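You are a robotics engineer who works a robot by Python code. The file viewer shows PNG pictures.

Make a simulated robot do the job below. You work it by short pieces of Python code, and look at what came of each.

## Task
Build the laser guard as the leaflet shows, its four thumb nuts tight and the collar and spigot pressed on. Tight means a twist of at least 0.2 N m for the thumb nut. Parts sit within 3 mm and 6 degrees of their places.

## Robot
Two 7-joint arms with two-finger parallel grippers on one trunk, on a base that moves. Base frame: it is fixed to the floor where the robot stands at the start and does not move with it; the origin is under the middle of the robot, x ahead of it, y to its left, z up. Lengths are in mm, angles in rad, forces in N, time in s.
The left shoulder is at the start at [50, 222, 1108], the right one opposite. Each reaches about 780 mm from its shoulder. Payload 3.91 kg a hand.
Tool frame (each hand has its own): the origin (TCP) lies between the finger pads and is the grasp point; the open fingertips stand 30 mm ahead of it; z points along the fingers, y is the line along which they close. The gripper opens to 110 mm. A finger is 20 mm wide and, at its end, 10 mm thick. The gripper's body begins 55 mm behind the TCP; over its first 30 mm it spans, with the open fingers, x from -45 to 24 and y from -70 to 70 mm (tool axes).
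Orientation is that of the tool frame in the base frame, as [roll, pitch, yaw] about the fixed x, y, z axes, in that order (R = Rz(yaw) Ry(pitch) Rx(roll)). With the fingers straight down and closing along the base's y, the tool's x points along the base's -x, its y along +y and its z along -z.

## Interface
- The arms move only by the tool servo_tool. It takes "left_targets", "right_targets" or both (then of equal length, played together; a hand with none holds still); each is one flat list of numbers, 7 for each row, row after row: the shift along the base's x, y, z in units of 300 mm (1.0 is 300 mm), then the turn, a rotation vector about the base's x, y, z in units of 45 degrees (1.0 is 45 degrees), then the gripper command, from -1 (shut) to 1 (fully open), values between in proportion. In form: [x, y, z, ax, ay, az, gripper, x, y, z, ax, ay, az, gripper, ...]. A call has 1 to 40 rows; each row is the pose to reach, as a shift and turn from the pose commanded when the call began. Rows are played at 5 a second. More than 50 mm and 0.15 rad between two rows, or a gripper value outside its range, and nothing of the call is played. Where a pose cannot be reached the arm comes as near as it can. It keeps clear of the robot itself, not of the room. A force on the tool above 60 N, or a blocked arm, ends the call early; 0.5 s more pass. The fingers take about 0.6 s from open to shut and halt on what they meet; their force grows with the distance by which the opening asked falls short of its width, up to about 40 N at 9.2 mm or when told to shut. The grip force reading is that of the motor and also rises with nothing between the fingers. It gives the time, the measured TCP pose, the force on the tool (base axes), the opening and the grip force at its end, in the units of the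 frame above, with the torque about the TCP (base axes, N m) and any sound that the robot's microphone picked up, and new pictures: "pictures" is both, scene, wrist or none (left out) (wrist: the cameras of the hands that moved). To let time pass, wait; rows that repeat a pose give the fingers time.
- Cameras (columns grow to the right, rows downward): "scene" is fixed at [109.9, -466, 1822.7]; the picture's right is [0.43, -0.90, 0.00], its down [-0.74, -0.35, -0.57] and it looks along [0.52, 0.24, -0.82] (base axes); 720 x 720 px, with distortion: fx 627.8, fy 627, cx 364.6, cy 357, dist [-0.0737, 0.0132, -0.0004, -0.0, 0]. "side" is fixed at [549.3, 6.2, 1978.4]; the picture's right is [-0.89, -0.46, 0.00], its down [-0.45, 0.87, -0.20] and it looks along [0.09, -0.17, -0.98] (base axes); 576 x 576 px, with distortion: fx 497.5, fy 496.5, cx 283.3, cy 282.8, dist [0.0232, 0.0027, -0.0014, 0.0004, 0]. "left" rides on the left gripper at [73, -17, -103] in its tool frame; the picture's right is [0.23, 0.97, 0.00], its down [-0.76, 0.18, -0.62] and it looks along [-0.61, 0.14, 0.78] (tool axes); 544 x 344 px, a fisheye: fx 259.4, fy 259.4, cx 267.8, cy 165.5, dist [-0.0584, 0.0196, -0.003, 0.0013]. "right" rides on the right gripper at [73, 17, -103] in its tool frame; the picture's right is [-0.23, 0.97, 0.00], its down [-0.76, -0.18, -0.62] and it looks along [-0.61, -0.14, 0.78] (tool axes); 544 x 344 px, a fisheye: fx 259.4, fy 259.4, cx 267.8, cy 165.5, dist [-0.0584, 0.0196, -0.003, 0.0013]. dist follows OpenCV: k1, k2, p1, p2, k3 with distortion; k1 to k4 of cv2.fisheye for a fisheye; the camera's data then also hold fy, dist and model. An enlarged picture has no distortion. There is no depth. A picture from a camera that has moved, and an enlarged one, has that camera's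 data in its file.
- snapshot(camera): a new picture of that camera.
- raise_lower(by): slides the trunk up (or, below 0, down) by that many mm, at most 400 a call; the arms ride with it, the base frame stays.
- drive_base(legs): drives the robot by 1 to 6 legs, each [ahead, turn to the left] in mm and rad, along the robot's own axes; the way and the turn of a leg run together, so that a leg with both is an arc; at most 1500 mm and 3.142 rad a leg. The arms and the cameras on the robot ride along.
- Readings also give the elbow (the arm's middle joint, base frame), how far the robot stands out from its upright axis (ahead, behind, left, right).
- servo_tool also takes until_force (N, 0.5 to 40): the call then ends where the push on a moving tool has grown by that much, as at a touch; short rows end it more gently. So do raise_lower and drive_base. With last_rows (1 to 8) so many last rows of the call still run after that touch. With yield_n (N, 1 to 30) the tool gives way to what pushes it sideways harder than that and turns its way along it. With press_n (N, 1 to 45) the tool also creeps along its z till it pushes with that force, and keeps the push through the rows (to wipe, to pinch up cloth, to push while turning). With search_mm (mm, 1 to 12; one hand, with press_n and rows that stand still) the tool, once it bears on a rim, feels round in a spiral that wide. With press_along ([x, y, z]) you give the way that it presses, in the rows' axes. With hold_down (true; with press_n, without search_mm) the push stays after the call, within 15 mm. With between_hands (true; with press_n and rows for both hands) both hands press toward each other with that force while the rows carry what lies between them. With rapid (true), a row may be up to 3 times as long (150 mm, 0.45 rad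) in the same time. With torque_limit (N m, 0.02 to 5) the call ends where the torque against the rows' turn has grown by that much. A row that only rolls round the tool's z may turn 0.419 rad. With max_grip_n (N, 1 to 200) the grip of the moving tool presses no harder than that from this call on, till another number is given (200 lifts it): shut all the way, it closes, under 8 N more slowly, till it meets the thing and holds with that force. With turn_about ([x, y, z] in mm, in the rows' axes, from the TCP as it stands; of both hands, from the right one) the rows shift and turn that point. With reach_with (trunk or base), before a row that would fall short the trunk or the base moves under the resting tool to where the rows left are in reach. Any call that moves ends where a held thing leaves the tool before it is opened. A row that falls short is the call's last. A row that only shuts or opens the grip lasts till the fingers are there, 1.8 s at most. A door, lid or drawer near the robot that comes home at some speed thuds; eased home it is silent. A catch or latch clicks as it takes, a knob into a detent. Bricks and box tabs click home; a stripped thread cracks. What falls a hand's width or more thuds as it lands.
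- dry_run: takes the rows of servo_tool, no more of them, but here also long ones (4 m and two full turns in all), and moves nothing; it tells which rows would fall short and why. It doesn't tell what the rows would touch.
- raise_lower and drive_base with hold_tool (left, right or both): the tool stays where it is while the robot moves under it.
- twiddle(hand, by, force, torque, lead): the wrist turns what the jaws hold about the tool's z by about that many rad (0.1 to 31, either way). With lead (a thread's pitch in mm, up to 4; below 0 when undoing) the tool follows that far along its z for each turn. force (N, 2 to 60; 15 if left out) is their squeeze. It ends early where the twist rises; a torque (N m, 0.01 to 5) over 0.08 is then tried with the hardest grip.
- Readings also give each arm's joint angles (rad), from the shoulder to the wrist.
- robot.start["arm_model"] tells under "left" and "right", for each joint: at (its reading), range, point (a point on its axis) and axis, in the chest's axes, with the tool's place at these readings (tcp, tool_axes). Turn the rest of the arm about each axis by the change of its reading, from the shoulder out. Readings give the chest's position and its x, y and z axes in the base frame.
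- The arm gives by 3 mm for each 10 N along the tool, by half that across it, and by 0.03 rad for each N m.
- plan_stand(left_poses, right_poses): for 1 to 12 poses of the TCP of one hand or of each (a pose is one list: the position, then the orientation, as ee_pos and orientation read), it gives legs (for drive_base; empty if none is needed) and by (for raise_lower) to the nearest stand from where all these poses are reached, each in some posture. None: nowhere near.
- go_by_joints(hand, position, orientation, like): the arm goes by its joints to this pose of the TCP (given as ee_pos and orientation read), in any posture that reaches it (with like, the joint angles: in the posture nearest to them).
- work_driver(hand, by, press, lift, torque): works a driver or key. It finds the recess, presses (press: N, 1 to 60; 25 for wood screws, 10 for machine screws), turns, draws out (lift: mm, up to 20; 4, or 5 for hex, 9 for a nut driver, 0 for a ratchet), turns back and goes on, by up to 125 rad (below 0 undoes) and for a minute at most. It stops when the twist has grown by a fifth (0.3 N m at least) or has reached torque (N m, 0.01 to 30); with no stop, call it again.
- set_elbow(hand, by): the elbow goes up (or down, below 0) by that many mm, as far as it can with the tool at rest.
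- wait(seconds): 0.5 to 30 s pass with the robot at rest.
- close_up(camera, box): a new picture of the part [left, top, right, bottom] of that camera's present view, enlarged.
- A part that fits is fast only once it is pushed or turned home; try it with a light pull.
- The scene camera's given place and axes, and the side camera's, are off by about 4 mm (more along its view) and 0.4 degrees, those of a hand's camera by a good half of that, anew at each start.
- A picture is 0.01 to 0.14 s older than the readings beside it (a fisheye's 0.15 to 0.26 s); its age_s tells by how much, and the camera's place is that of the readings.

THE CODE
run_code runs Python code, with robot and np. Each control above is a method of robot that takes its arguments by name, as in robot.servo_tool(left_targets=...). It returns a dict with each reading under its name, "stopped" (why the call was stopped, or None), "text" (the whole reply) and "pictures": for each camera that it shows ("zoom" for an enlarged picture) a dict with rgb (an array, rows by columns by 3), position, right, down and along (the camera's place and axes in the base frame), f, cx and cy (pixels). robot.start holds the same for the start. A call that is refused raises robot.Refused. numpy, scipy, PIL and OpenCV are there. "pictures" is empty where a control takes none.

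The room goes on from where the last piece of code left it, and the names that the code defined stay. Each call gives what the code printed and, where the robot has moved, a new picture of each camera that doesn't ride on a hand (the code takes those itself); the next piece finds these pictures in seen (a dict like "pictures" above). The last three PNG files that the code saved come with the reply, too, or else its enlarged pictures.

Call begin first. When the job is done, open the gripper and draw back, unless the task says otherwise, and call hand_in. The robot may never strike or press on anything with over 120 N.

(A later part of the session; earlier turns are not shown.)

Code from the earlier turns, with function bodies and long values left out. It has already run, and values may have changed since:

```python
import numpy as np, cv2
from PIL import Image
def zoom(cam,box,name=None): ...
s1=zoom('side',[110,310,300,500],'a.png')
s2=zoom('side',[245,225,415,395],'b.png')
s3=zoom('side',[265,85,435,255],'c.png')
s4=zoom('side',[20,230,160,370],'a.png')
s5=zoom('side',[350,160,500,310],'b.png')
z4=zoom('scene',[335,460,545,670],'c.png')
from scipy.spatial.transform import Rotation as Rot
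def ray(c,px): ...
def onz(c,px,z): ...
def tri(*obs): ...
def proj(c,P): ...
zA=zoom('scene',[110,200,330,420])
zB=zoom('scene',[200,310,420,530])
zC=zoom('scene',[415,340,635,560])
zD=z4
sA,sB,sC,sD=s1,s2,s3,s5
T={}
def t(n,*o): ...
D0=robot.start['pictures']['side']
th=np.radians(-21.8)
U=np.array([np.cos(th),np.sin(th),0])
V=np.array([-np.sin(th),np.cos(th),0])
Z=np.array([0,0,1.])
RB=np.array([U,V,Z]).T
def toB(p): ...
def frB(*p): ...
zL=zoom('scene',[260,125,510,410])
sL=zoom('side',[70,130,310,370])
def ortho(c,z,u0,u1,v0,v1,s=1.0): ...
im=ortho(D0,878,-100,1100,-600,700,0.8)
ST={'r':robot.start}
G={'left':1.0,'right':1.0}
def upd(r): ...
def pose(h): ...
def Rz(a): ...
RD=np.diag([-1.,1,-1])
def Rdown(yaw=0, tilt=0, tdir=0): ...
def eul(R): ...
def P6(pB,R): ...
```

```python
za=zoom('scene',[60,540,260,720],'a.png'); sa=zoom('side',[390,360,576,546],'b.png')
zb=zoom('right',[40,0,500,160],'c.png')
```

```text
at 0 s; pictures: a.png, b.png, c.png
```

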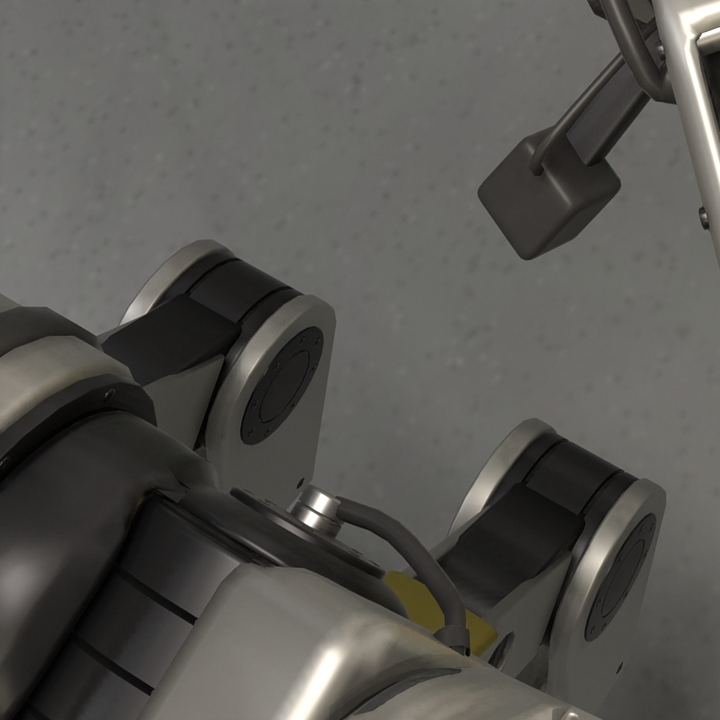

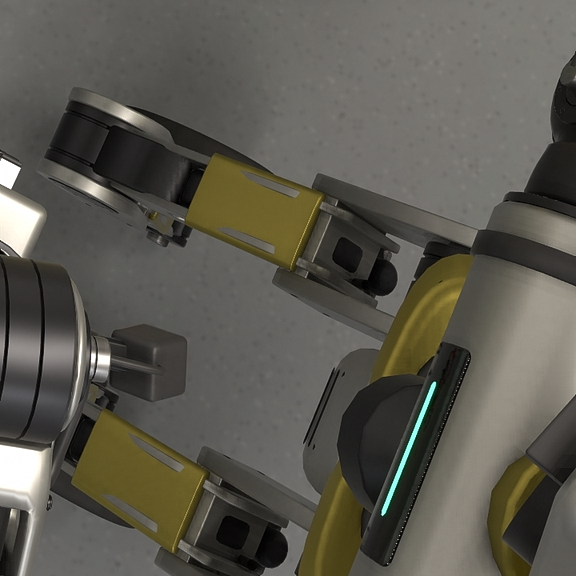

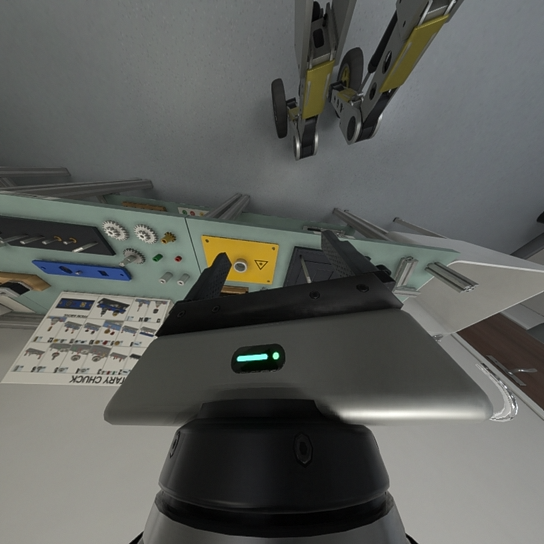

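```python
print(tri((za,(585,455)),(sa,(62,132))), tri((za,(585,455)),(zb,(305,155))), tri((sa,(55,132)),(zb,(305,157))))
print(tri((za,(255,272)),(zb,(355,141))))
print({k:v for k,v in zb.items() if k!='rgb'})
cl=robot.snapshot(camera='left')['pictures']['left']; cr=robot.snapshot(camera='right')['pictures']['right']
# foot of bench's left front leg
p,e=tri((cl,(582/2,103/2)),(cr,(755/2,110/2)));print('foot',toB(p),e, toB(onz(cl,(582/2,103/2),0)),toB(onz(cr,(755/2,110/2),0)),toB(onz(cr,(420/2,55/2),0)))
print('sink foot',toB(onz(cl,(612/2,127/2),0)))
for z in (200,300,400,500,600):
    print(z,toB(onz(cr,(470/2,107/2),z)),toB(onz(cl,(480/2,95/2),z)))
print('chest',toB(onz(sa,(305,440),900)),toB(onz(sa,(340,440),1200)))
```

```text
(array([ 187.2, -113.2,  448.5]), [3.75, 3.75]) (array([ 181.5, -135.5,  534.3]), [3.14, 3.14]) (array([ 187.9, -114.8,  414.8]), [0.55, 0.55])
(array([188.3, 195.8, 263.6]), [13.62, 13.62])
{'position': array([ 200.8, -280.7, 1237. ]), 'right': array([ 0.2,  1. , -0. ]), 'down': array([ 0.8, -0.2,  0.6]), 'along': array([ 0.6, -0.1, -0.8]), 'f': 126.9, 'cx': 271.8, 'cy': 271.8, 'age_s': 0.184}
foot [475.9 412.6 -14.8] [3.98, 3.98] [477.9 409.6   0. ] [469.8 405.4   0. ] [ 482.5 -435.     0. ]
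sink foot [483.9 511.    0. ]
200 [ 555.5 -281.7  200. ] [558.7 180.  200. ]
300 [ 529.9 -272.5  300. ] [534.9 176.6 300. ]
400 [ 504.4 -263.3  400. ] [511.1 173.2 400. ]
500 [ 478.9 -254.   500. ] [487.3 169.8 500. ]
600 [ 453.3 -244.8  600. ] [463.4 166.4 600. ]
chest [ 58.8  51.3 900. ] [ 172.9   82.9 1200. ]
at 0 s; pictures: none, as the robot has not moved
```

```python
r=upd(robot.raise_lower(by=100)); print(r['text'])
r=upd(robot.drive_base(legs=[[190,-0.378]])); print(r['text'])
x,y,hd=r['robot x, y, heading']; print(toB([x,y,0]),np.degrees(hd))
zb=zoom('right',[40,0,500,160],'c.png')
```

```text
clock: 1.8
left_ee_pos: [401.4, 39.5, 1294.8]
left_orientation: [-3.139, 0.001, -3.141]
left_ft_force: [-0.4, -0.4, 0.5]
left_ft_torque: [0.02, 0.01, -0.03]
left_opening: 110.1
left_gripper_force: 0.0
left_joint angles: [2.098, 0.253, -1.351, 1.333, -1.115, 2.0, -1.899]
left_elbow: [303.1, 279.8, 1357.7]
right_ee_pos: [272.3, -297.9, 1233.1]
right_orientation: [3.141, 0.0, 3.139]
right_ft_force: [0.3, 0.7, -1.0]
right_ft_torque: [0.01, 0.0, 0.04]
right_opening: 110.0
right_gripper_force: 0.0
right_joint angles: [0.016, 2.039, 0.607, 2.122, -0.833, 1.78, -2.361]
right_elbow: [63.5, -481.9, 1351.1]
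trunk travel left (down, up): [-450.0, 32.0]
robot x, y, heading: [-3.9, 1.5, 0.002]
stands out: [447.0, 293.0, 345.0, 556.0]
chest position: [-1.3, 0.2, 1206.5]
chest axes: [[1.0, 0.0, -0.0001], [0.0, 1.0, 0.0], [0.0001, 0.0, 1.0]]
clock: 3.6
left_ee_pos: [572.9, -146.3, 1295.9]
left_orientation: [3.141, 0.0, 2.769]
left_ft_force: [-0.8, 0.7, 0.5]
left_ft_torque: [0.03, 0.01, 0.02]
left_opening: 110.1
left_gripper_force: 0.0
left_joint angles: [2.098, 0.251, -1.351, 1.332, -1.115, 2.0, -1.899]
left_elbow: [565.3, 110.9, 1355.8]
right_ee_pos: [329.9, -411.6, 1233.5]
right_orientation: [3.141, 0.001, 2.765]
right_ft_force: [0.3, 0.5, -0.9]
right_ft_torque: [0.01, 0.01, -0.03]
right_opening: 110.0
right_gripper_force: 0.0
right_joint angles: [0.016, 2.04, 0.607, 2.121, -0.833, 1.78, -2.361]
right_elbow: [64.4, -506.9, 1351.1]
trunk travel left (down, up): [-448.0, 35.0]
robot x, y, heading: [184.8, -33.9, -0.373]
stands out: [447.0, 293.0, 344.0, 556.0]
chest position: [184.7, -36.4, 1205.5]
chest axes: [[0.9302, -0.3672, -0.0005], [0.3672, 0.9302, 0.0003], [0.0003, -0.0004, 1.0]]
[184.2  37.2   0. ] -21.371325758379708
at 4 s; pictures: scene, side, c.png
```

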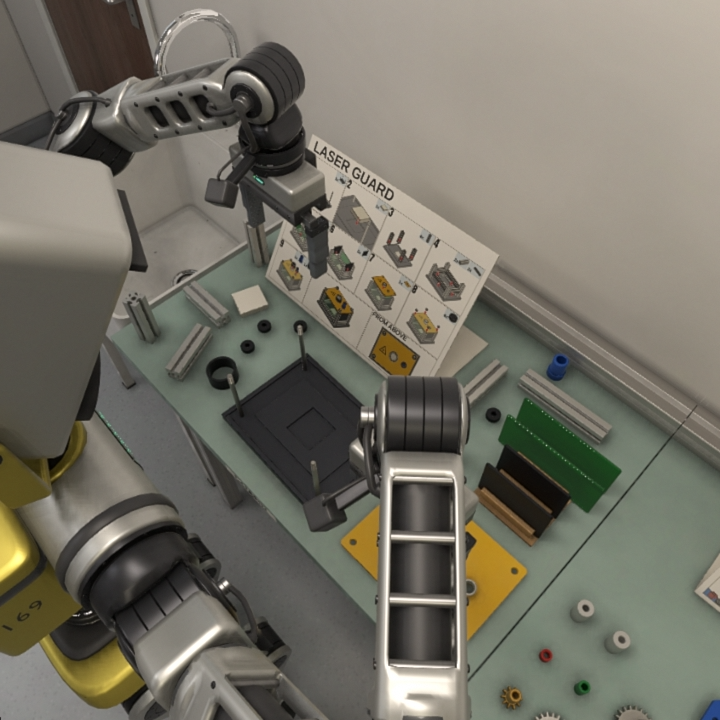

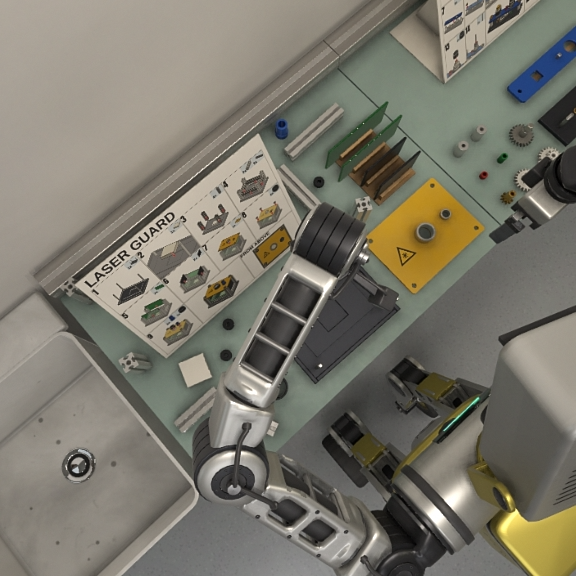

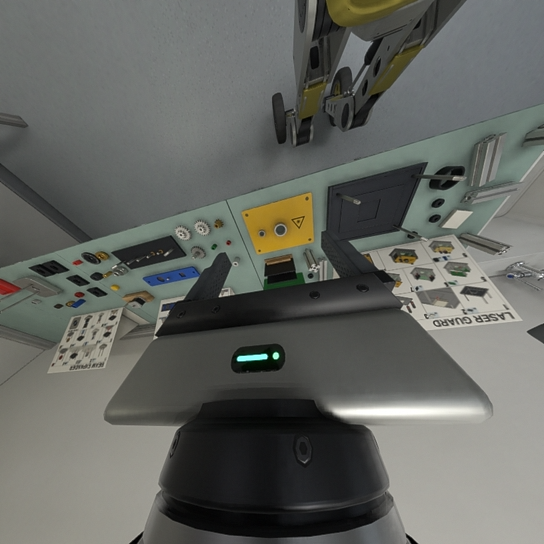

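```python
from scipy.spatial.transform import Slerp
def gval(op): return float(np.clip(op/55.-1,-1,1))
def mkrows(h,wps,step=40,rstep=0.12,hold=0):
    # wps: list of (p_world,R,grip)
    p0,R0=pose(h); rows=[]; pa,Ra,ga=p0,R0,G[h]
    for p,R,g in wps:
        p=pa if p is None else np.array(p,float); R=Ra if R is None else R; g=ga if g is None else g
        rv=Rot.from_matrix(R@Ra.T).as_rotvec()
        n=max(1,int(np.ceil(max(np.linalg.norm(p-pa)/step,np.linalg.norm(rv)/rstep)-1e-6)))
        for i in range(1,n+1):
            s=i/n; Ri=Rot.from_rotvec(rv*s).as_matrix()@Ra
            rows.append(list((pa+(p-pa)*s-p0)/300)+list(Rot.from_matrix(Ri@R0.T).as_rotvec()/(np.pi/4))+[g])
        pa,Ra,ga=p,R,g
    rows+= [rows[-1]]*hold
    return rows
def servo(h,rows,**kw):
    r=upd(robot.servo_tool(**{h+'_targets':[float(x) for row in rows for x in row]},**kw)); G[h]=rows[-1][6]
    extra=[l for l in r['text'].split('\n') if not any(l.startswith(k) for k in ('clock','left_','right_','trunk travel','robot x','stands out','chest '))]
    if r['stopped'] or extra: print('  !!',r['stopped'],extra)
    return r
def dry(h,rows):
    return robot.dry_run(**{h+'_targets':[float(x) for row in rows for x in row]})
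def st(h,tag=''):
    p,R=pose(h); r=ST['r']; Rb=RB.T@R@RD
    yaw=np.degrees(np.arctan2(Rb[1,0],Rb[0,0])); zt=RB.T@R[:,2]
    print(tag,h,'p',toB(p),'yaw %.1f'%yaw,'lean(u,v) %.1f %.1f'%tuple(np.degrees(np.arcsin(zt[:2]))),'F',RB.T@np.array(r[h+'_ft_force']),'T',np.round(RB.T@np.array(r[h+'_ft_torque']),2).tolist(),'op',r[h+'_opening'],'gf',r[h+'_gripper_force'],'q',[round(x,2) for x in r[h+'_joint angles']])
def go(h,pB=None,R=None,op=None,step=40,rstep=0.12,hold=0,check=True,via=(),**kw):
    wps=[(None if a is None else frB(a),b,None if op is None else gval(op)) for a,b in list(via)+[(pB,R)]]
    rows=mkrows(h,wps,step,rstep,hold)
    if check:
        d=dry(h,rows[:40]); ST['dry']=d
        if 'short' in d['text'] and not d['text'].startswith('every'): 
            raise RuntimeError(d['text'])
    return servo(h,rows,**kw)
rows=mkrows('left',[(frB(560,336,1100),Rdown(0),1)])
d=dry('left',rows); print(d)
rows=mkrows('left',[(frB(960,336,1100),Rdown(0),1)])
d=dry('left',rows); print(d)
st('left'); st('right')
```

```text
{'stopped': None, 'text': 'every row is in reach', 'every row is in reach': '', 'pictures': {}}
{'stopped': None, 'text': 'left hand would fall short: row 8, 9, 10, 11, 12, 13 (row 8: joint 7 at its end (1 is at the shoulder); short by 28.0 mm and 0.0 rad; no clear posture reaches the last pose from here; it does with the base 200.0 mm ahead and 0.0 to the left; with reach_with the robot looks for a place from which the rows are in reach)', 'left hand would fall short': 'row 8, 9, 10, 11, 12, 13 (row 8: joint 7 at its end (1 is at the shoulder); short by 28.0 mm and 0.0 rad; no clear posture reaches the last pose from here; it does with the base 200.0 mm ahead and 0.0 to the left; with reach_with the robot looks for a place from which the rows are in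 reach)', 'pictures': {}}
 left p [ 586.3   76.9 1295.9] yaw 0.5 lean(u,v) -0.0 0.0 F [-1.   0.4  0.5] T [0.02, 0.02, 0.02] op 110.1 gf 0.0 q [2.1, 0.25, -1.35, 1.33, -1.11, 2.0, -1.9]
 right p [ 459.2 -259.7 1233.5] yaw 0.2 lean(u,v) 0.1 0.0 F [ 0.1  0.6 -0.9] T [0.01, 0.01, -0.03] op 110.0 gf 0.0 q [0.02, 2.04, 0.61, 2.12, -0.83, 1.78, -2.36]
at 4 s; pictures: scene, side
```

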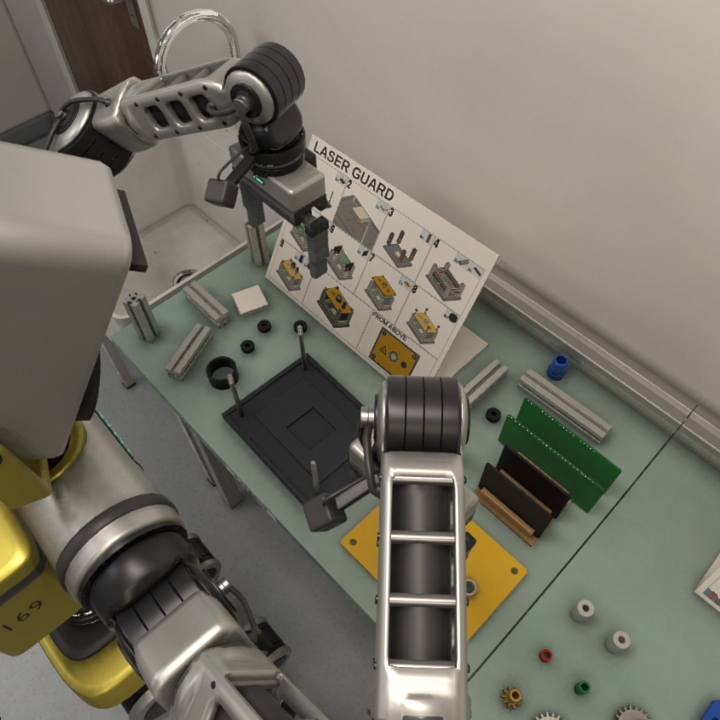

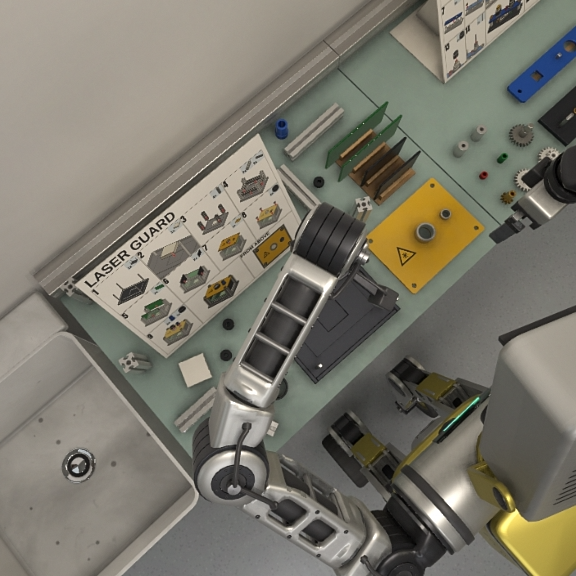

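```python
def go(h,pB=None,R=None,op=None,step=40,rstep=0.12,hold=0,check=True,via=(),**kw):
    wps=[(None if a is None else frB(a),b,None if op is None else gval(op)) for a,b in list(via)+[(pB,R)]]
    rows=mkrows(h,wps,step,rstep,hold)
    assert len(rows)<=40,len(rows)
    if check:
        d=dry(h,rows)
        if not d['text'].startswith('every'): raise RuntimeError(d['text'])
    return servo(h,rows,**kw)
def snap(h,name=None,sc=2):
    c=robot.snapshot(camera=h)['pictures'][h]
    if name: Image.fromarray(c['rgb']).resize((c['rgb'].shape[1]*sc,c['rgb'].shape[0]*sc),Image.LANCZOS).save(name)
    return c
go('left',[590,330,1080],Rdown(0)); st('left')
c=snap('left','a.png')
px=proj(c,frB(650,336,891)); print(px)
r=robot.close_up(camera='left',box=[int(px[0]-50),int(px[1]-50),int(px[0]+50),int(px[1]+50)]); print(r['text'])
z=r['pictures']['zoom']; Image.fromarray(z['rgb']).save('b.png')
np.set_printoptions(precision=5); print({k:v for k,v in z.items() if k!='rgb'});print({k:v for k,v in c.items() if k!='rgb'}); print(ST['r']['left_ee_pos'],ST['r']['left_orientation'])
p,R=pose('left'); print(R.T@(c['position']-p), R.T@np.array([c['right'],c['down'],c['along']]).T)
np.set_printoptions(precision=1)
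```

```text
!! None ["left joints allow a turn about the tool's z of: [0.524, -5.411]"]
 left p [ 588.5  329.7 1078.5] yaw -0.2 lean(u,v) 0.1 -0.4 F [ 0.4 -0.1  0.4] T [-0.04, 0.03, 0.01] op 110.1 gf 0.0 q [1.9, 1.13, -1.75, 1.92, -1.4, 1.63, -2.36]
[261.4 105.6]
4.90 times; it has an f, cx and cy of its own
{'position': array([ 594.7,  101. , 1181.9]), 'right': array([ 0.1557,  0.9878, -0.0048]), 'down': array([ 0.7742, -0.1189,  0.6217]), 'along': array([ 0.6136, -0.1005, -0.7832]), 'f': 1269.9, 'cx': 309.6, 'cy': 595.2, 'age_s': 0.203}
{'position': array([ 594.7,  101. , 1181.9]), 'right': array([ 0.1557,  0.9878, -0.0048]), 'down': array([ 0.7742, -0.1189,  0.6217]), 'along': array([ 0.6136, -0.1005, -0.7832]), 'f': 259.4, 'cx': 267.8, 'cy': 165.5, 'fy': 259.4, 'dist': array([-0.0584,  0.0196, -0.003 ,  0.0013]), 'model': 'fisheye', 'age_s': 0.203}
[668.9, 87.6, 1078.5] [-3.134, 0.001, 2.757]
[  73.70379  -16.20251 -103.35372] [[ 0.22628 -0.76288 -0.6057 ]
 [ 0.97406  0.17553  0.143  ]
 [-0.00282 -0.62229  0.78274]]
at 6 s; pictures: scene, side, a.png, b.png
```

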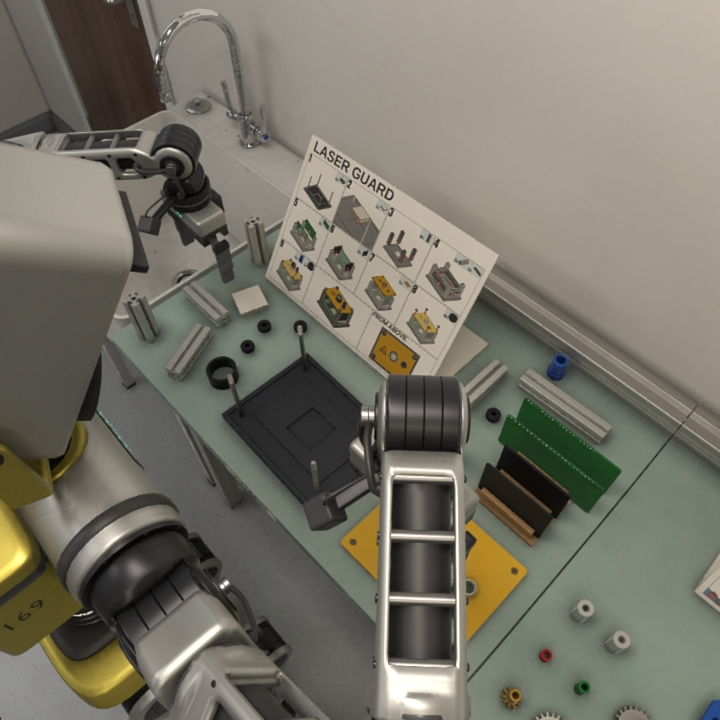

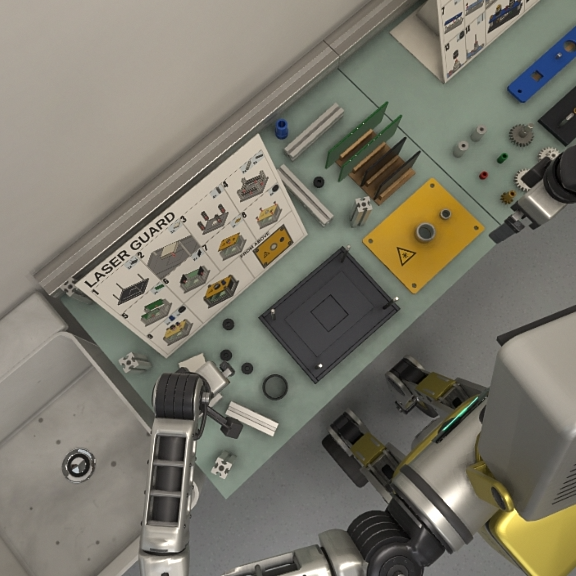

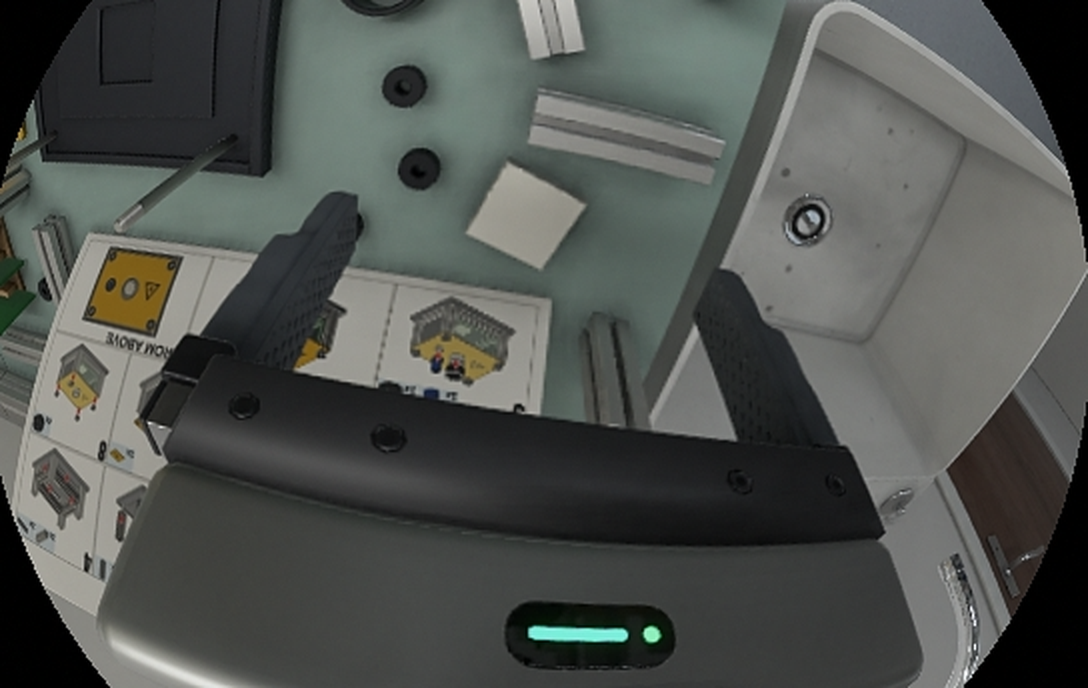

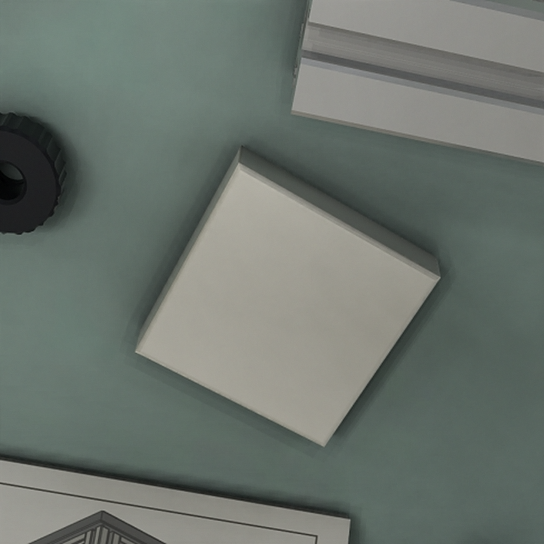

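```python
def servo(h,rows,**kw):
    r=upd(robot.servo_tool(**{h+'_targets':[float(x) for row in rows for x in row]},**kw)); G[h]=rows[-1][6]
    extra=[l for l in r['text'].split('\n') if not any(l.startswith(k) for k in ('clock','left_','right_','trunk travel','robot x','stands out','chest ','left joints allow','right joints allow'))]
    if r['stopped'] or extra: print('  !!',r['stopped'],extra)
    return r
CAMN={'left':(np.array([73.,-17,-103]),None),'right':(np.array([73.,17,-103]),None)}
def look(h,pB,half=40,name=None):
    c=robot.snapshot(camera=h)['pictures'][h]
    px=proj(c,frB(pB)); W,H=c['rgb'].shape[1],c['rgb'].shape[0]
    box=[max(0,px[0]-half),max(0,px[1]-half),min(W,px[0]+half),min(H,px[1]+half)]
    z=zoom(h,box,name); z=dict(z); z['hand']=h
    if h in ('left','right'): z['tp'],z['tR']=pose(h)
    return z
def rect(c,z,uc,vc,hw,s,hw2=None):
    hw2=hw2 or hw
    us=uc+hw-(np.arange(int(2*hw*s))+.5)/s; vs=vc+hw2-(np.arange(int(2*hw2*s))+.5)/s
    UU,VV=np.meshgrid(us,vs,indexing='ij')
    P=np.stack([UU,VV,np.full_like(UU,z)],-1).reshape(-1,3)@RB.T
    px=proj(c,P).reshape(len(us),len(vs),2).astype(np.float32)
    return cv2.remap(c['rgb'],px[...,0],px[...,1],cv2.INTER_CUBIC)
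def tile(ims,n,name):
    ims=list(ims); 
    while len(ims)%n: ims.append(np.zeros_like(ims[0]))
    Image.fromarray(np.vstack([np.hstack(ims[i:i+n]) for i in range(0,len(ims),n)])).save(name)
SG=toB(onz(zD,(215,232),882)); print(SG)
def viewpose(h,S,yaw,zt,ang,side=0,tilt=0):
    # TCP so that S is seen 'ang' deg off the tool z (toward -x), side mm aside
    R=Rdown(yaw,tilt,yaw); Rb=RB.T@R
    d=Rb@np.array([-np.tan(np.radians(ang)),(0.23 if h=='left' else -0.23)*np.tan(np.radians(ang))+side,1])
    off=Rb@CAMN[h][0]
    cam=S-d*(S[2]-(zt+off[2]))/d[2]
    return cam-off,R
CAL={'left':[],'right':[]}
for yaw,zt,ang,side,tilt in [(0,1120,20,0,0),(-60,1080,15,0.2,0),(-120,1080,15,-0.2,0),(-180,1080,20,0,0),(-240,1080,15,0,0),(-270,1160,25,0,0)]:
    p,R=viewpose('right',SG,yaw,zt,ang,side,tilt)
    try: go('right',p,R,hold=1)
    except RuntimeError as e: print(yaw,e); continue
    st('right'); z=look('right',SG,45); CAL['right'].append(z)
    print(np.round(z['tR'].T@(z['position']-z['tp']),2).tolist())
tile([rect(z,882,SG[0],SG[1],40,5) for z in CAL['right']],3,'a.png')
```

```text
[ 539.5 -183.4  882. ]
 right p [ 487.5 -171.9 1120.7] yaw 0.2 lean(u,v) 0.1 0.0 F [ 0.4  0.9 -0.2] T [-0.02, -0.01, 0.01] op 110.0 gf 0.0 q [-0.36, 2.32, 0.64, 2.31, -0.94, 1.23, -2.14]
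[72.31, 16.48, -103.46]
 right p [ 486.  -207.2 1079. ] yaw -60.7 lean(u,v) -0.0 0.2 F [0.4 0.1 0. ] T [-0.04, -0.01, -0.03] op 110.0 gf 0.0 q [-0.29, 2.32, 0.35, 2.36, -1.04, 1.06, -1.19]
[73.12, 17.84, -102.45]
 right p [ 596.4 -206.8 1080. ] yaw -119.5 lean(u,v) -0.5 0.1 F [ 0.6 -0.3 -0.4] T [-0.01, -0.02, -0.03] op 110.0 gf 0.0 q [-0.68, 2.38, 0.63, 1.92, -1.04, 1.19, -0.3]
[73.35, 17.02, -102.95]
 right p [ 576.1 -191.5 1080.2] yaw 179.7 lean(u,v) 0.1 -0.3 F [ 0.1 -0.1 -0.4] T [-0.03, 0.01, -0.03] op 110.0 gf 0.1 q [-0.66, 2.38, 0.65, 2.02, -1.07, 1.18, 0.86]
[73.7, 15.93, -102.17]
 right p [ 543.7 -191.9 1079.6] yaw 120.0 lean(u,v) 0.2 -0.2 F [0.1 0.1 0.7] T [0.01, -0.01, 0.02] op 110.0 gf 0.1 q [-0.56, 2.34, 0.59, 2.15, -1.07, 1.15, 1.96]
[72.4, 18.56, -103.25]
 right p [ 513.8 -289.2 1160.6] yaw 90.3 lean(u,v) 0.0 0.3 F [ 0.5 -0.5 -0.2] T [0.0, 0.0, -0.01] op 110.0 gf 0.0 q [-0.1, 2.06, 0.37, 2.08, -1.02, 1.53, 2.19]
[72.39, 16.11, -103.35]
at 18 s; pictures: scene, side, a.png
```

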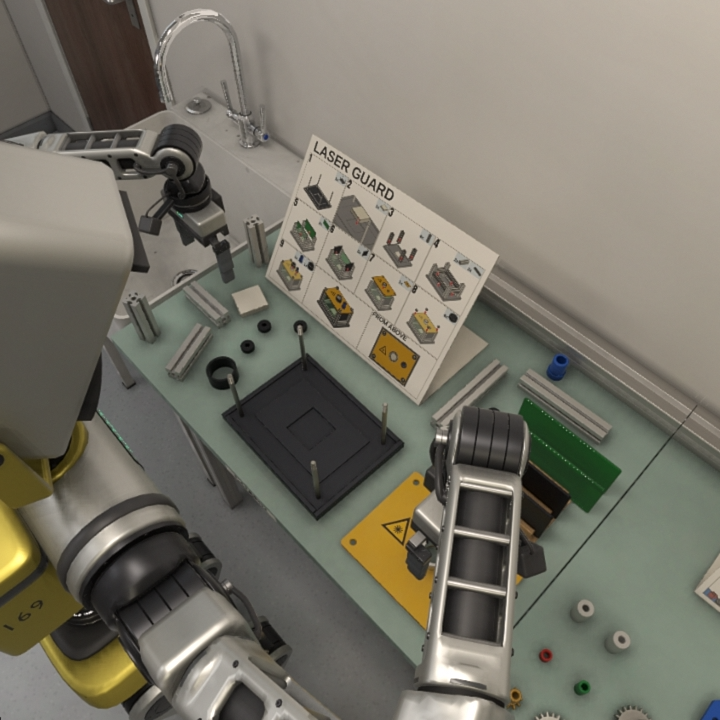

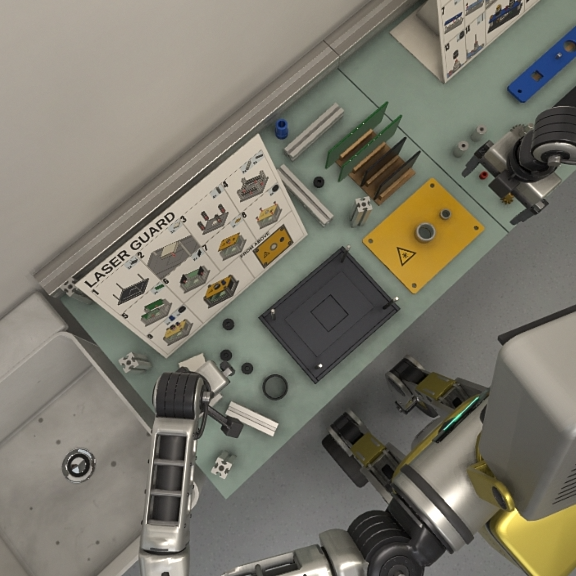

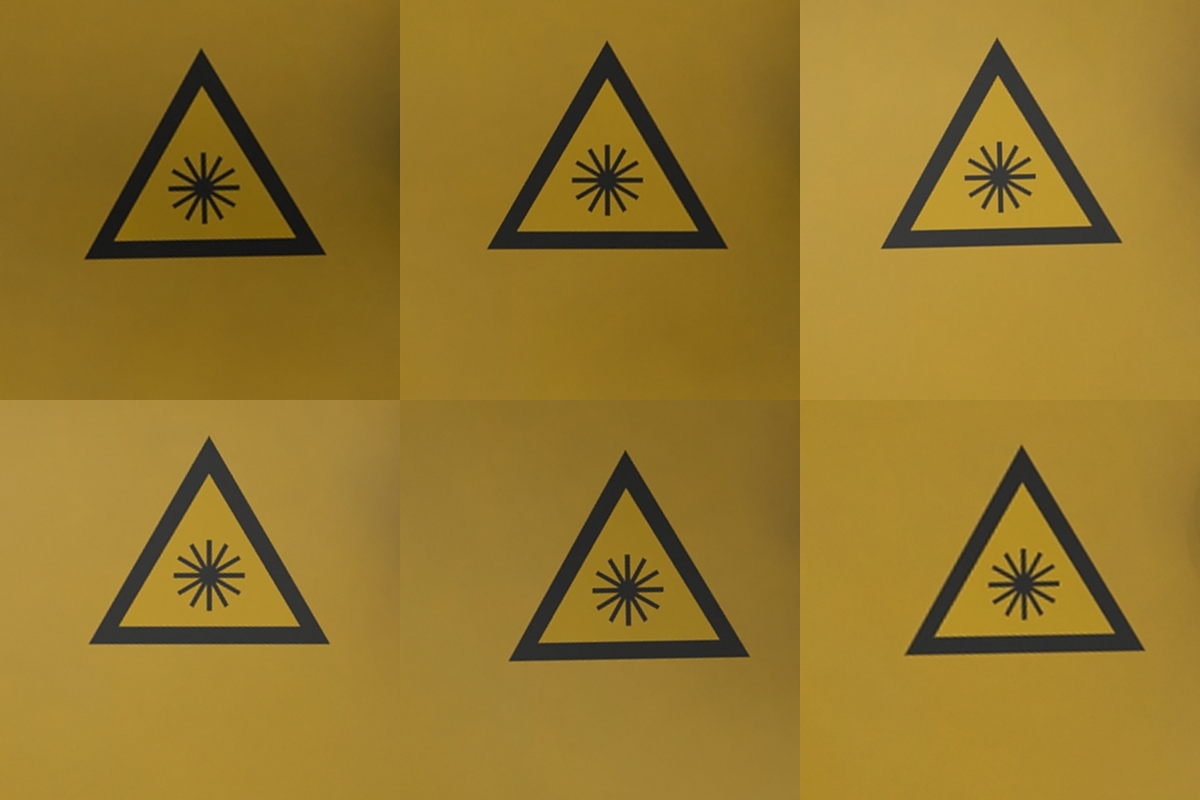

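```python
for yaw,zt,ang,side,tilt in [(-200,985,25,0,0),(-180,965,28,0,0),(-130,980,25,0.1,0),(-90,1000,15,0,0),(-45,985,25,-0.1,0),(0,965,28,0,0),(0,1080,8,0,0),(0,1170,30,0,0)]:
    p,R=viewpose('right',SG,yaw,zt,ang,side,tilt); print(p)
    try:
        if yaw==-200: go('right',[p[0],p[1],1080],R)
        go('right',p,R,hold=1)
    except RuntimeError as e: print(yaw,e); continue
    st('right'); z=look('right',SG,70 if zt<1010 else 45); CAL['right'].append(z)
def signpts(z):
    s=6;hw=40
    im=rect(z,882,SG[0],SG[1],hw,s).astype(np.float32)
    g=im[...,0]-im[...,2]; bg=cv2.medianBlur(np.clip(g,0,255).astype(np.uint8),101).astype(np.float32)
    m=(g<0.5*bg).astype(np.uint8)
    n,lab,stt,cen=cv2.connectedComponentsWithStats(m)
    cand=[i for i in range(1,n) if 250<stt[i,2]<330 and 220<stt[i,3]<290]
    mm=(lab==cand[0]).astype(np.uint8)
    cs,_=cv2.findContours(mm,cv2.RETR_EXTERNAL,cv2.CHAIN_APPROX_NONE); c=cs[0][:,0].astype(float)
    k=[c[np.argmin(c[:,1])],c[np.argmin(c[:,0]-c[:,1])],c[np.argmax(c[:,0]+c[:,1])]]
    L=[]
    for a,b in ((0,1),(1,2),(2,0)):
        d=(k[b]-k[a]);l=np.linalg.norm(d);d/=l;nn=np.array([-d[1],d[0]])
        tt=(c-k[a])@d; sel=(abs((c-k[a])@nn)<5)&(tt>15)&(tt<l-15)
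        vx,vy,x0,y0=cv2.fitLine(c[sel].astype(np.float32),cv2.DIST_L2,0,0.01,0.01).ravel(); L.append(np.cross([x0,y0,1],[x0+vx*100,y0+vy*100,1]))
    pts=[np.cross(L[i-1],L[i]) for i in range(3)]; pts=np.array([q[:2]/q[2] for q in pts])
    B=np.array([[SG[0]+hw-(q[1]+.5)/s,SG[1]+hw-(q[0]+.5)/s,882] for q in pts])
    return B,proj(z,B@RB.T)
def camR(c): return np.array([c['right'],c['down'],c['along']]).T
for z in CAL['right']:
    try: B,px=signpts(z); z['px']=px
    except Exception as e: print('fail',e); continue
    M=z['tR'].T@camR(z)
    if z is CAL['right'][0]: M0=M
    print(B.mean(0),'ang %.2f'%np.degrees(np.arctan2(*(B[1]-B[2])[:2])),'len %.2f'%np.linalg.norm(B[1]-B[2]),np.round(z['tR'].T@(z['position']-z['tp']),2).tolist(),np.round(np.degrees(Rot.from_matrix(M@M0.T).as_rotvec()),2).tolist())
```

```text
[ 559.4 -196.1  985. ]
 right p [ 558.1 -196.5  984.8] yaw 159.9 lean(u,v) -0.0 0.2 F [ 0.2 -0.3  0.6] T [0.02, -0.02, 0.03] op 110.0 gf 0.1 q [-0.86, 2.35, 0.58, 2.11, -1.33, 0.96, 1.36]
[ 565.4 -189.2  965. ]
 right p [ 565.7 -188.4  964.4] yaw -179.7 lean(u,v) 0.1 -0.2 F [0.2 0.3 0.6] T [-0.03, 0.02, 0.01] op 110.0 gf 0.1 q [-0.96, 2.38, 0.61, 2.07, -1.38, 0.94, 1.04]
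[ 540.9 -157.6  980. ]
 right p [ 541.3 -159.2  980.9] yaw -130.1 lean(u,v) -0.0 0.2 F [ 0.1  0.1 -0.4] T [-0.01, -0.0, 0.0] op 110.0 gf 0.0 q [-0.96, 2.4, 0.7, 2.17, -1.4, 0.99, 0.31]
[ 536.1 -197.2 1000. ]
 right p [ 536.5 -196.5  998.5] yaw -90.0 lean(u,v) 0.1 -0.1 F [ 0.8  0.6 -0.2] T [-0.01, -0.0, 0.02] op 110.0 gf 0.1 q [-0.88, 2.22, 0.69, 2.2, -1.41, 1.11, -0.5]
[ 541.4 -149.   985. ]
 right p [ 540.6 -148.1  985.7] yaw -44.9 lean(u,v) -0.1 0.0 F [-0.1 -0.3  0.3] T [0.0, -0.01, -0.05] op 110.0 gf 0.0 q [-1.01, 2.38, 0.8, 2.17, -1.41, 1.06, -1.14]
[ 513.6 -177.7  965. ]
 right p [ 512.7 -178.7  964.8] yaw -0.1 lean(u,v) 0.4 0.3 F [ 0.   0.8 -0.3] T [-0.04, 0.02, 0.01] op 110.0 gf 0.0 q [-0.97, 2.28, 0.67, 2.28, -1.54, 1.01, -1.9]
[ 570.2 -190.7 1080. ]
 right p [ 571.5 -190.1 1081.8] yaw -0.1 lean(u,v) -0.0 -0.3 F [ 0.   0.4 -1. ] T [-0.0, -0.02, 0.03] op 110.0 gf 0.2 q [-0.78, 2.27, 0.83, 2.04, -1.17, 1.3, -2.21]
[ 386.8 -148.5 1170. ]
 right p [ 387.4 -148.8 1168.8] yaw 0.2 lean(u,v) -0.7 0.0 F [-0.3 -0.1  1. ] T [-0.01, -0.0, 0.0] op 110.0 gf 0.0 q [-0.32, 2.16, 1.07, 2.51, -0.7, 1.47, -1.84]
[ 542.  -184.2  882. ] ang -1.04 len 48.12 [72.31, 16.48, -103.46] [0.0, -0.0, -0.0]
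[ 543.6 -184.9  882. ] ang -0.09 len 47.96 [73.12, 17.84, -102.45] [0.08, 0.08, -0.27]
[ 544.2 -183.4  882. ] ang -1.41 len 48.02 [73.35, 17.02, -102.95] [-0.01, 0.08, -0.19]
[ 544.5 -185.3  882. ] ang 0.00 len 47.96 [73.7, 15.93, -102.17] [-0.06, -0.05, -0.11]
[ 541.6 -189.   882. ] ang -1.01 len 48.01 [72.4, 18.56, -103.25] [-0.09, -0.02, -0.1]
[ 542.8 -188.2  882. ] ang -1.09 len 47.76 [72.39, 16.11, -103.35] [0.0, -0.1, -0.0]
[ 544.4 -186.3  882. ] ang -1.05 len 48.33 [73.41, 15.42, -103.21] [-0.02, 0.14, -0.05]
[ 543.9 -186.2  882. ] ang -1.04 len 48.37 [73.55, 16.6, -103.67] [0.05, 0.08, -0.18]
[ 544.8 -184.7  882. ] ang -1.30 len 48.12 [75.02, 16.69, -102.22] [0.02, 0.05, -0.19]
[ 544.3 -185.5  882. ] ang -2.16 len 48.10 [72.76, 17.05, -103.4] [-0.11, 0.06, -0.19]
[ 542.  -184.3  882. ] ang -1.32 len 48.03 [73.1, 17.15, -103.08] [-0.1, 0.1, -0.1]
[ 542.7 -185.4  882. ] ang -2.49 len 48.52 [71.19, 18.06, -104.92] [0.11, 0.1, -0.08]
[ 540.9 -182.8  882. ] ang -1.15 len 48.26 [72.96, 18.24, -102.78] [-0.11, 0.02, -0.08]
[ 541.7 -183.9  882. ] ang -1.20 len 47.89 [72.56, 16.85, -103.03] [-0.04, -0.25, -0.3]
at 33 s; pictures: scene, side, 097_zoom.png, 101_zoom.png, 105_zoom.png
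```

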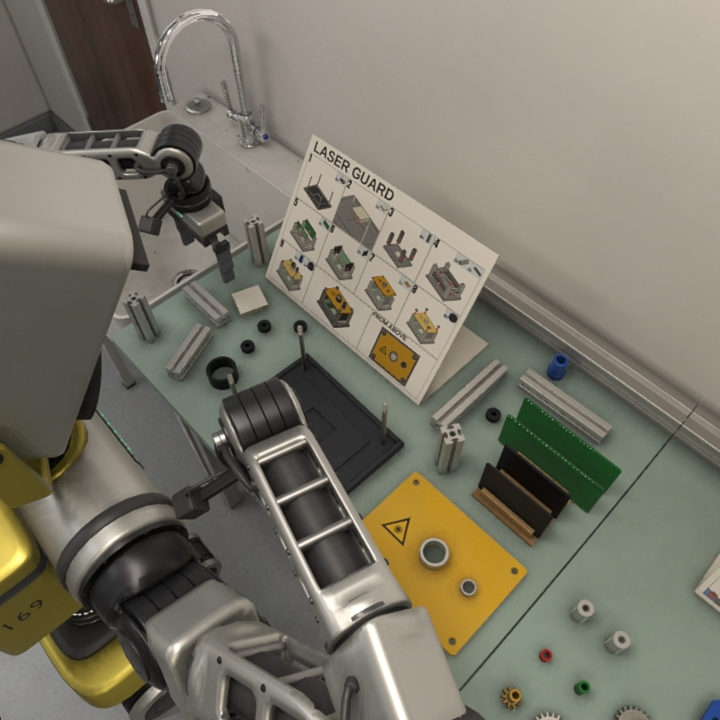

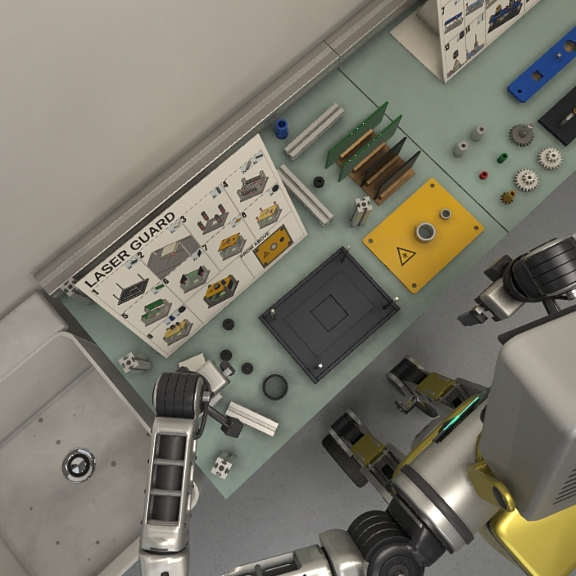

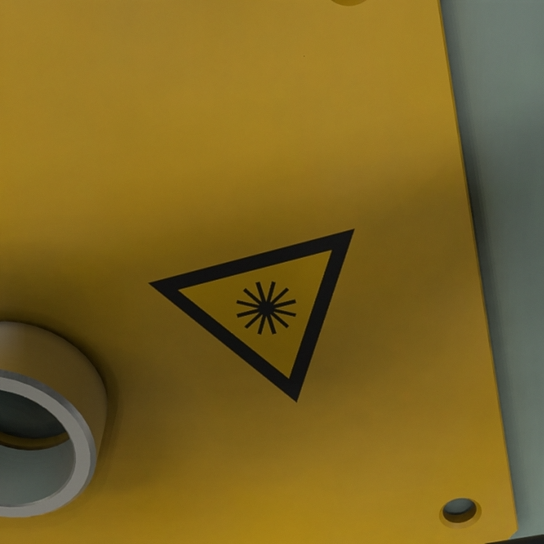

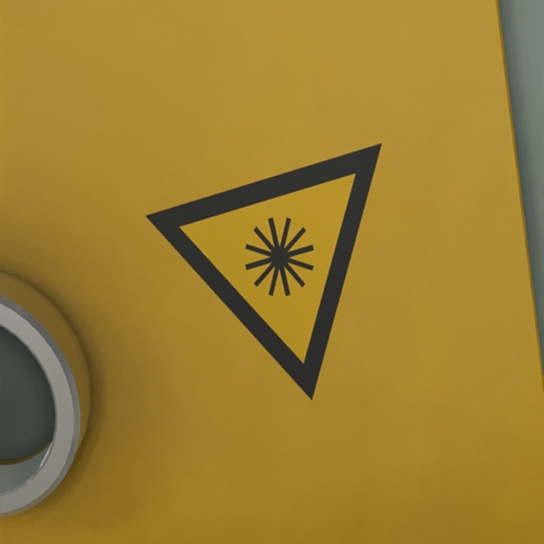

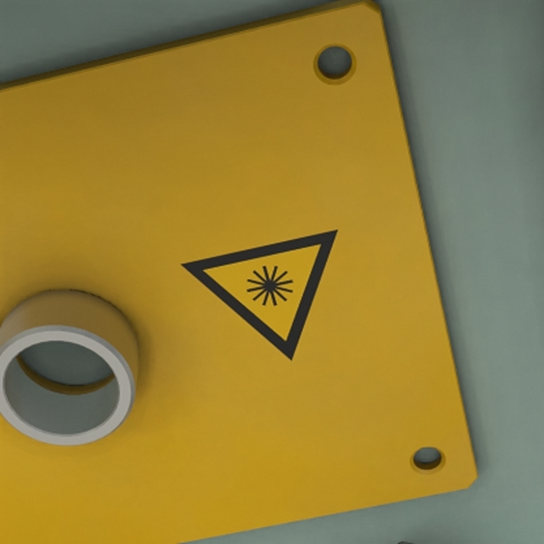

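```python
def W(s=0.5): return upd(robot.wait(seconds=s))
CAL['right']=[]
def calview(h,yaw,zt,ang,side=0,tilt=0,viaz=None):
    p,R=viewpose(h,SG,yaw,zt,ang,side,tilt)
    try:
        if viaz: go(h,[p[0],p[1],viaz],R)
        go(h,p,R)
    except RuntimeError as e: print(yaw,e); return
    W(0.6); z=look(h,SG,70 if zt<1010 else 45,'tmp.png')
    try: B,px=signpts(z); z['px']=px; z['q']=ST['r'][h+'_joint angles']; CAL[h].append(z)
    except Exception as e: print('fail',e); return
    print(yaw,zt,B.mean(0),'ang %.2f'%np.degrees(np.arctan2(*(B[1]-B[2])[:2])),'len %.2f'%np.linalg.norm(B[1]-B[2]),np.round(z['tR'].T@(z['position']-z['tp']),2).tolist())
for a in [(0,1170,30),(0,1120,20),(-60,1080,15,0.2),(-120,1080,15,-0.2),(-180,1080,20),(-240,1080,15),(-270,1160,25),(-200,985,25,0,0,1080),(-180,965,28),(-130,980,25,0.1),(-90,1000,15),(-45,985,25,-0.1),(0,965,28),(0,1080,8)]:
    calview('right',*a)
```

```text
0 1170 [ 540.6 -183.7  882. ] ang -1.23 len 47.92 [75.16, 17.52, -103.77]
0 1120 [ 542.5 -184.7  882. ] ang -1.23 len 48.03 [70.52, 17.32, -103.2]
-60 1080 [ 544.9 -184.   882. ] ang -1.23 len 48.32 [72.8, 17.77, -103.04]
-120 1080 [ 543.9 -184.3  882. ] ang -1.27 len 48.27 [73.11, 16.2, -104.33]
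-180 1080 [ 545.3 -186.8  882. ] ang -1.19 len 48.22 [74.86, 17.48, -103.95]
-240 1080 [ 542.3 -187.2  882. ] ang -1.18 len 48.22 [72.66, 16.39, -103.45]
-270 1160 [ 543.5 -186.8  882. ] ang -1.26 len 48.06 [71.98, 16.42, -104.61]
-200 985 [ 544.1 -186.6  882. ] ang -1.18 len 48.42 [74.36, 17.1, -102.48]
-180 965 [ 545.  -186.1  882. ] ang -1.09 len 48.32 [75.49, 16.36, -102.9]
-130 980 [ 544.5 -186.5  882. ] ang -1.20 len 48.42 [73.58, 18.46, -103.98]
-90 1000 [ 544.9 -183.9  882. ] ang -1.25 len 48.48 [73.81, 18.57, -104.61]
-45 985 [ 543.2 -184.1  882. ] ang -1.10 len 47.92 [71.75, 17.42, -101.24]
0 965 [ 543.  -184.7  882. ] ang -1.04 len 48.43 [71.01, 16.93, -102.74]
0 1080 [ 541.2 -184.2  882. ] ang -1.22 len 48.32 [71.5, 18.3, -102.65]
at 67 s; pictures: scene, side, tmp.png
```

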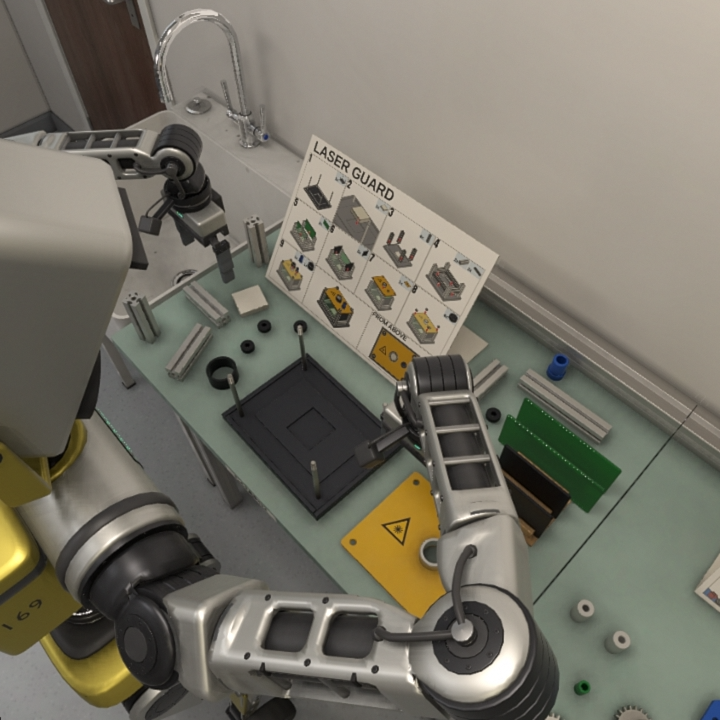

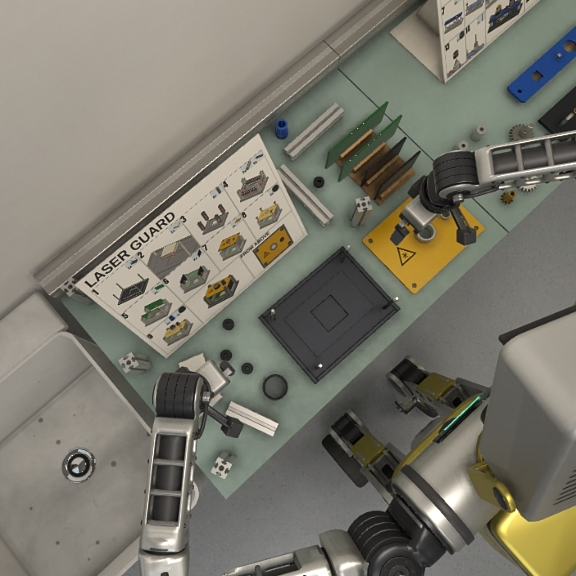

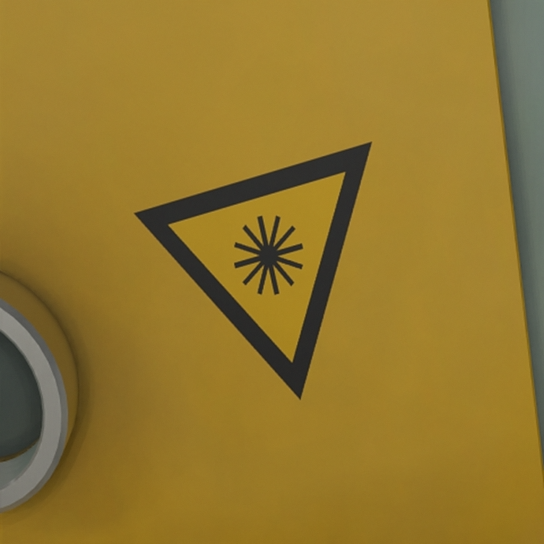

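```python
from scipy.optimize import least_squares
MN={}
MN['right']=Rot.from_matrix(np.array([z['tR'].T@camR(z) for z in CAL['right']])).mean().as_matrix()
def campose(z,h,w,x):
    # w: weight of the given camera pose vs the TCP reading
    Rc=camR(z); pc=np.array(z['position'])
    Rt1=Rc@MN[h].T; 
    Rt=Rot.from_matrix(np.array([Rt1,z['tR']])).mean(weights=[w[1]+1e-9,1-w[1]+1e-9]).as_matrix()
    p=w[0]*pc+(1-w[0])*(z['tp']+Rt@CAMN[h][0])
    return p+Rt@x[:3], Rt@Rot.from_rotvec(np.radians(x[3:6])).as_matrix()@MN[h]
def withpose(z,p,R):
    c=dict(z); c['position']=p; c['right'],c['down'],c['along']=R[:,0],R[:,1],R[:,2]; return c
def fit(h,w):
    def res(x):
        out=[]
        P=np.array([[x[6]+x[10]*np.cos(x[9]+a),x[7]+x[10]*np.sin(x[9]+a),x[8]] for a in (0,2*np.pi/3,4*np.pi/3)])@RB.T
        for z in CAL[h]:
            c=withpose(z,*campose(z,h,w,x))
            E=np.array([toB(onz(c,z['px'][i],x[8])-P[i])[:2] for i in range(3)])
            m=E.mean(0); out+=list(m/0.7)+list((E-m).ravel()/0.08)
        return np.r_[out,x[:3]/2.5,x[3:6]/0.3]
    s=least_squares(res,[0,0,0,0,0,0,543,-185,882,0.02,27.8]); f=s.fun[:-6].reshape(-1,8)
    cov=np.linalg.inv(s.jac.T@s.jac)
    print(w,np.round(s.x,2).tolist(),'rms pos %.2f shape %.3f'%(f[:,:2].std()*.7,f[:,2:].std()*.08),np.round(np.sqrt(np.diag(cov)),2).tolist()); return s.x
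for w in [(1,1),(0,0),(0.5,0.5),(1,0),(0,1),(0.75,0.75)]: x=fit('right',w)
print(np.round(MN['right'],3).tolist())
```

```text
(1, 1) [0.11, -0.74, -0.22, 0.15, -0.4, -0.15, 543.56, -185.38, 884.68, 0.02, 27.66] rms pos 0.59 shape 0.059 [0.44, 0.5, 2.5, 0.08, 0.07, 0.18, 0.19, 0.19, 2.53, 0.0, 0.05]
(0, 0) [-0.88, -0.87, -0.26, 0.09, -0.34, -0.07, 542.46, -185.77, 886.02, 0.02, 27.47] rms pos 0.78 shape 0.063 [0.44, 0.5, 2.5, 0.08, 0.07, 0.18, 0.19, 0.19, 2.53, 0.0, 0.05]
(0.5, 0.5) [-0.38, -0.83, -0.2, 0.11, -0.37, -0.12, 543.0, -185.57, 885.34, 0.02, 27.56] rms pos 0.47 shape 0.048 [0.44, 0.5, 2.5, 0.08, 0.07, 0.18, 0.19, 0.19, 2.53, 0.0, 0.05]
(1, 0) [-0.03, -0.81, -0.32, 0.13, -0.4, -0.13, 543.47, -185.42, 884.98, 0.02, 27.63] rms pos 0.65 shape 0.064 [0.44, 0.5, 2.5, 0.08, 0.07, 0.18, 0.19, 0.19, 2.53, 0.0, 0.05]
(0, 1) [-0.76, -0.9, -0.13, 0.09, -0.35, -0.1, 542.51, -185.72, 885.81, 0.02, 27.48] rms pos 0.71 shape 0.060 [0.44, 0.5, 2.5, 0.08, 0.07, 0.18, 0.19, 0.19, 2.53, 0.0, 0.05]
(0.75, 0.75) [-0.13, -0.79, -0.19, 0.13, -0.39, -0.14, 543.28, -185.48, 885.0, 0.02, 27.61] rms pos 0.46 shape 0.050 [0.44, 0.5, 2.5, 0.08, 0.07, 0.18, 0.19, 0.19, 2.53, 0.0, 0.05]
[[-0.227, -0.762, -0.607], [0.974, -0.177, -0.142], [0.0, -0.623, 0.782]]
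at 67 s; pictures: none, as the robot has not moved
```

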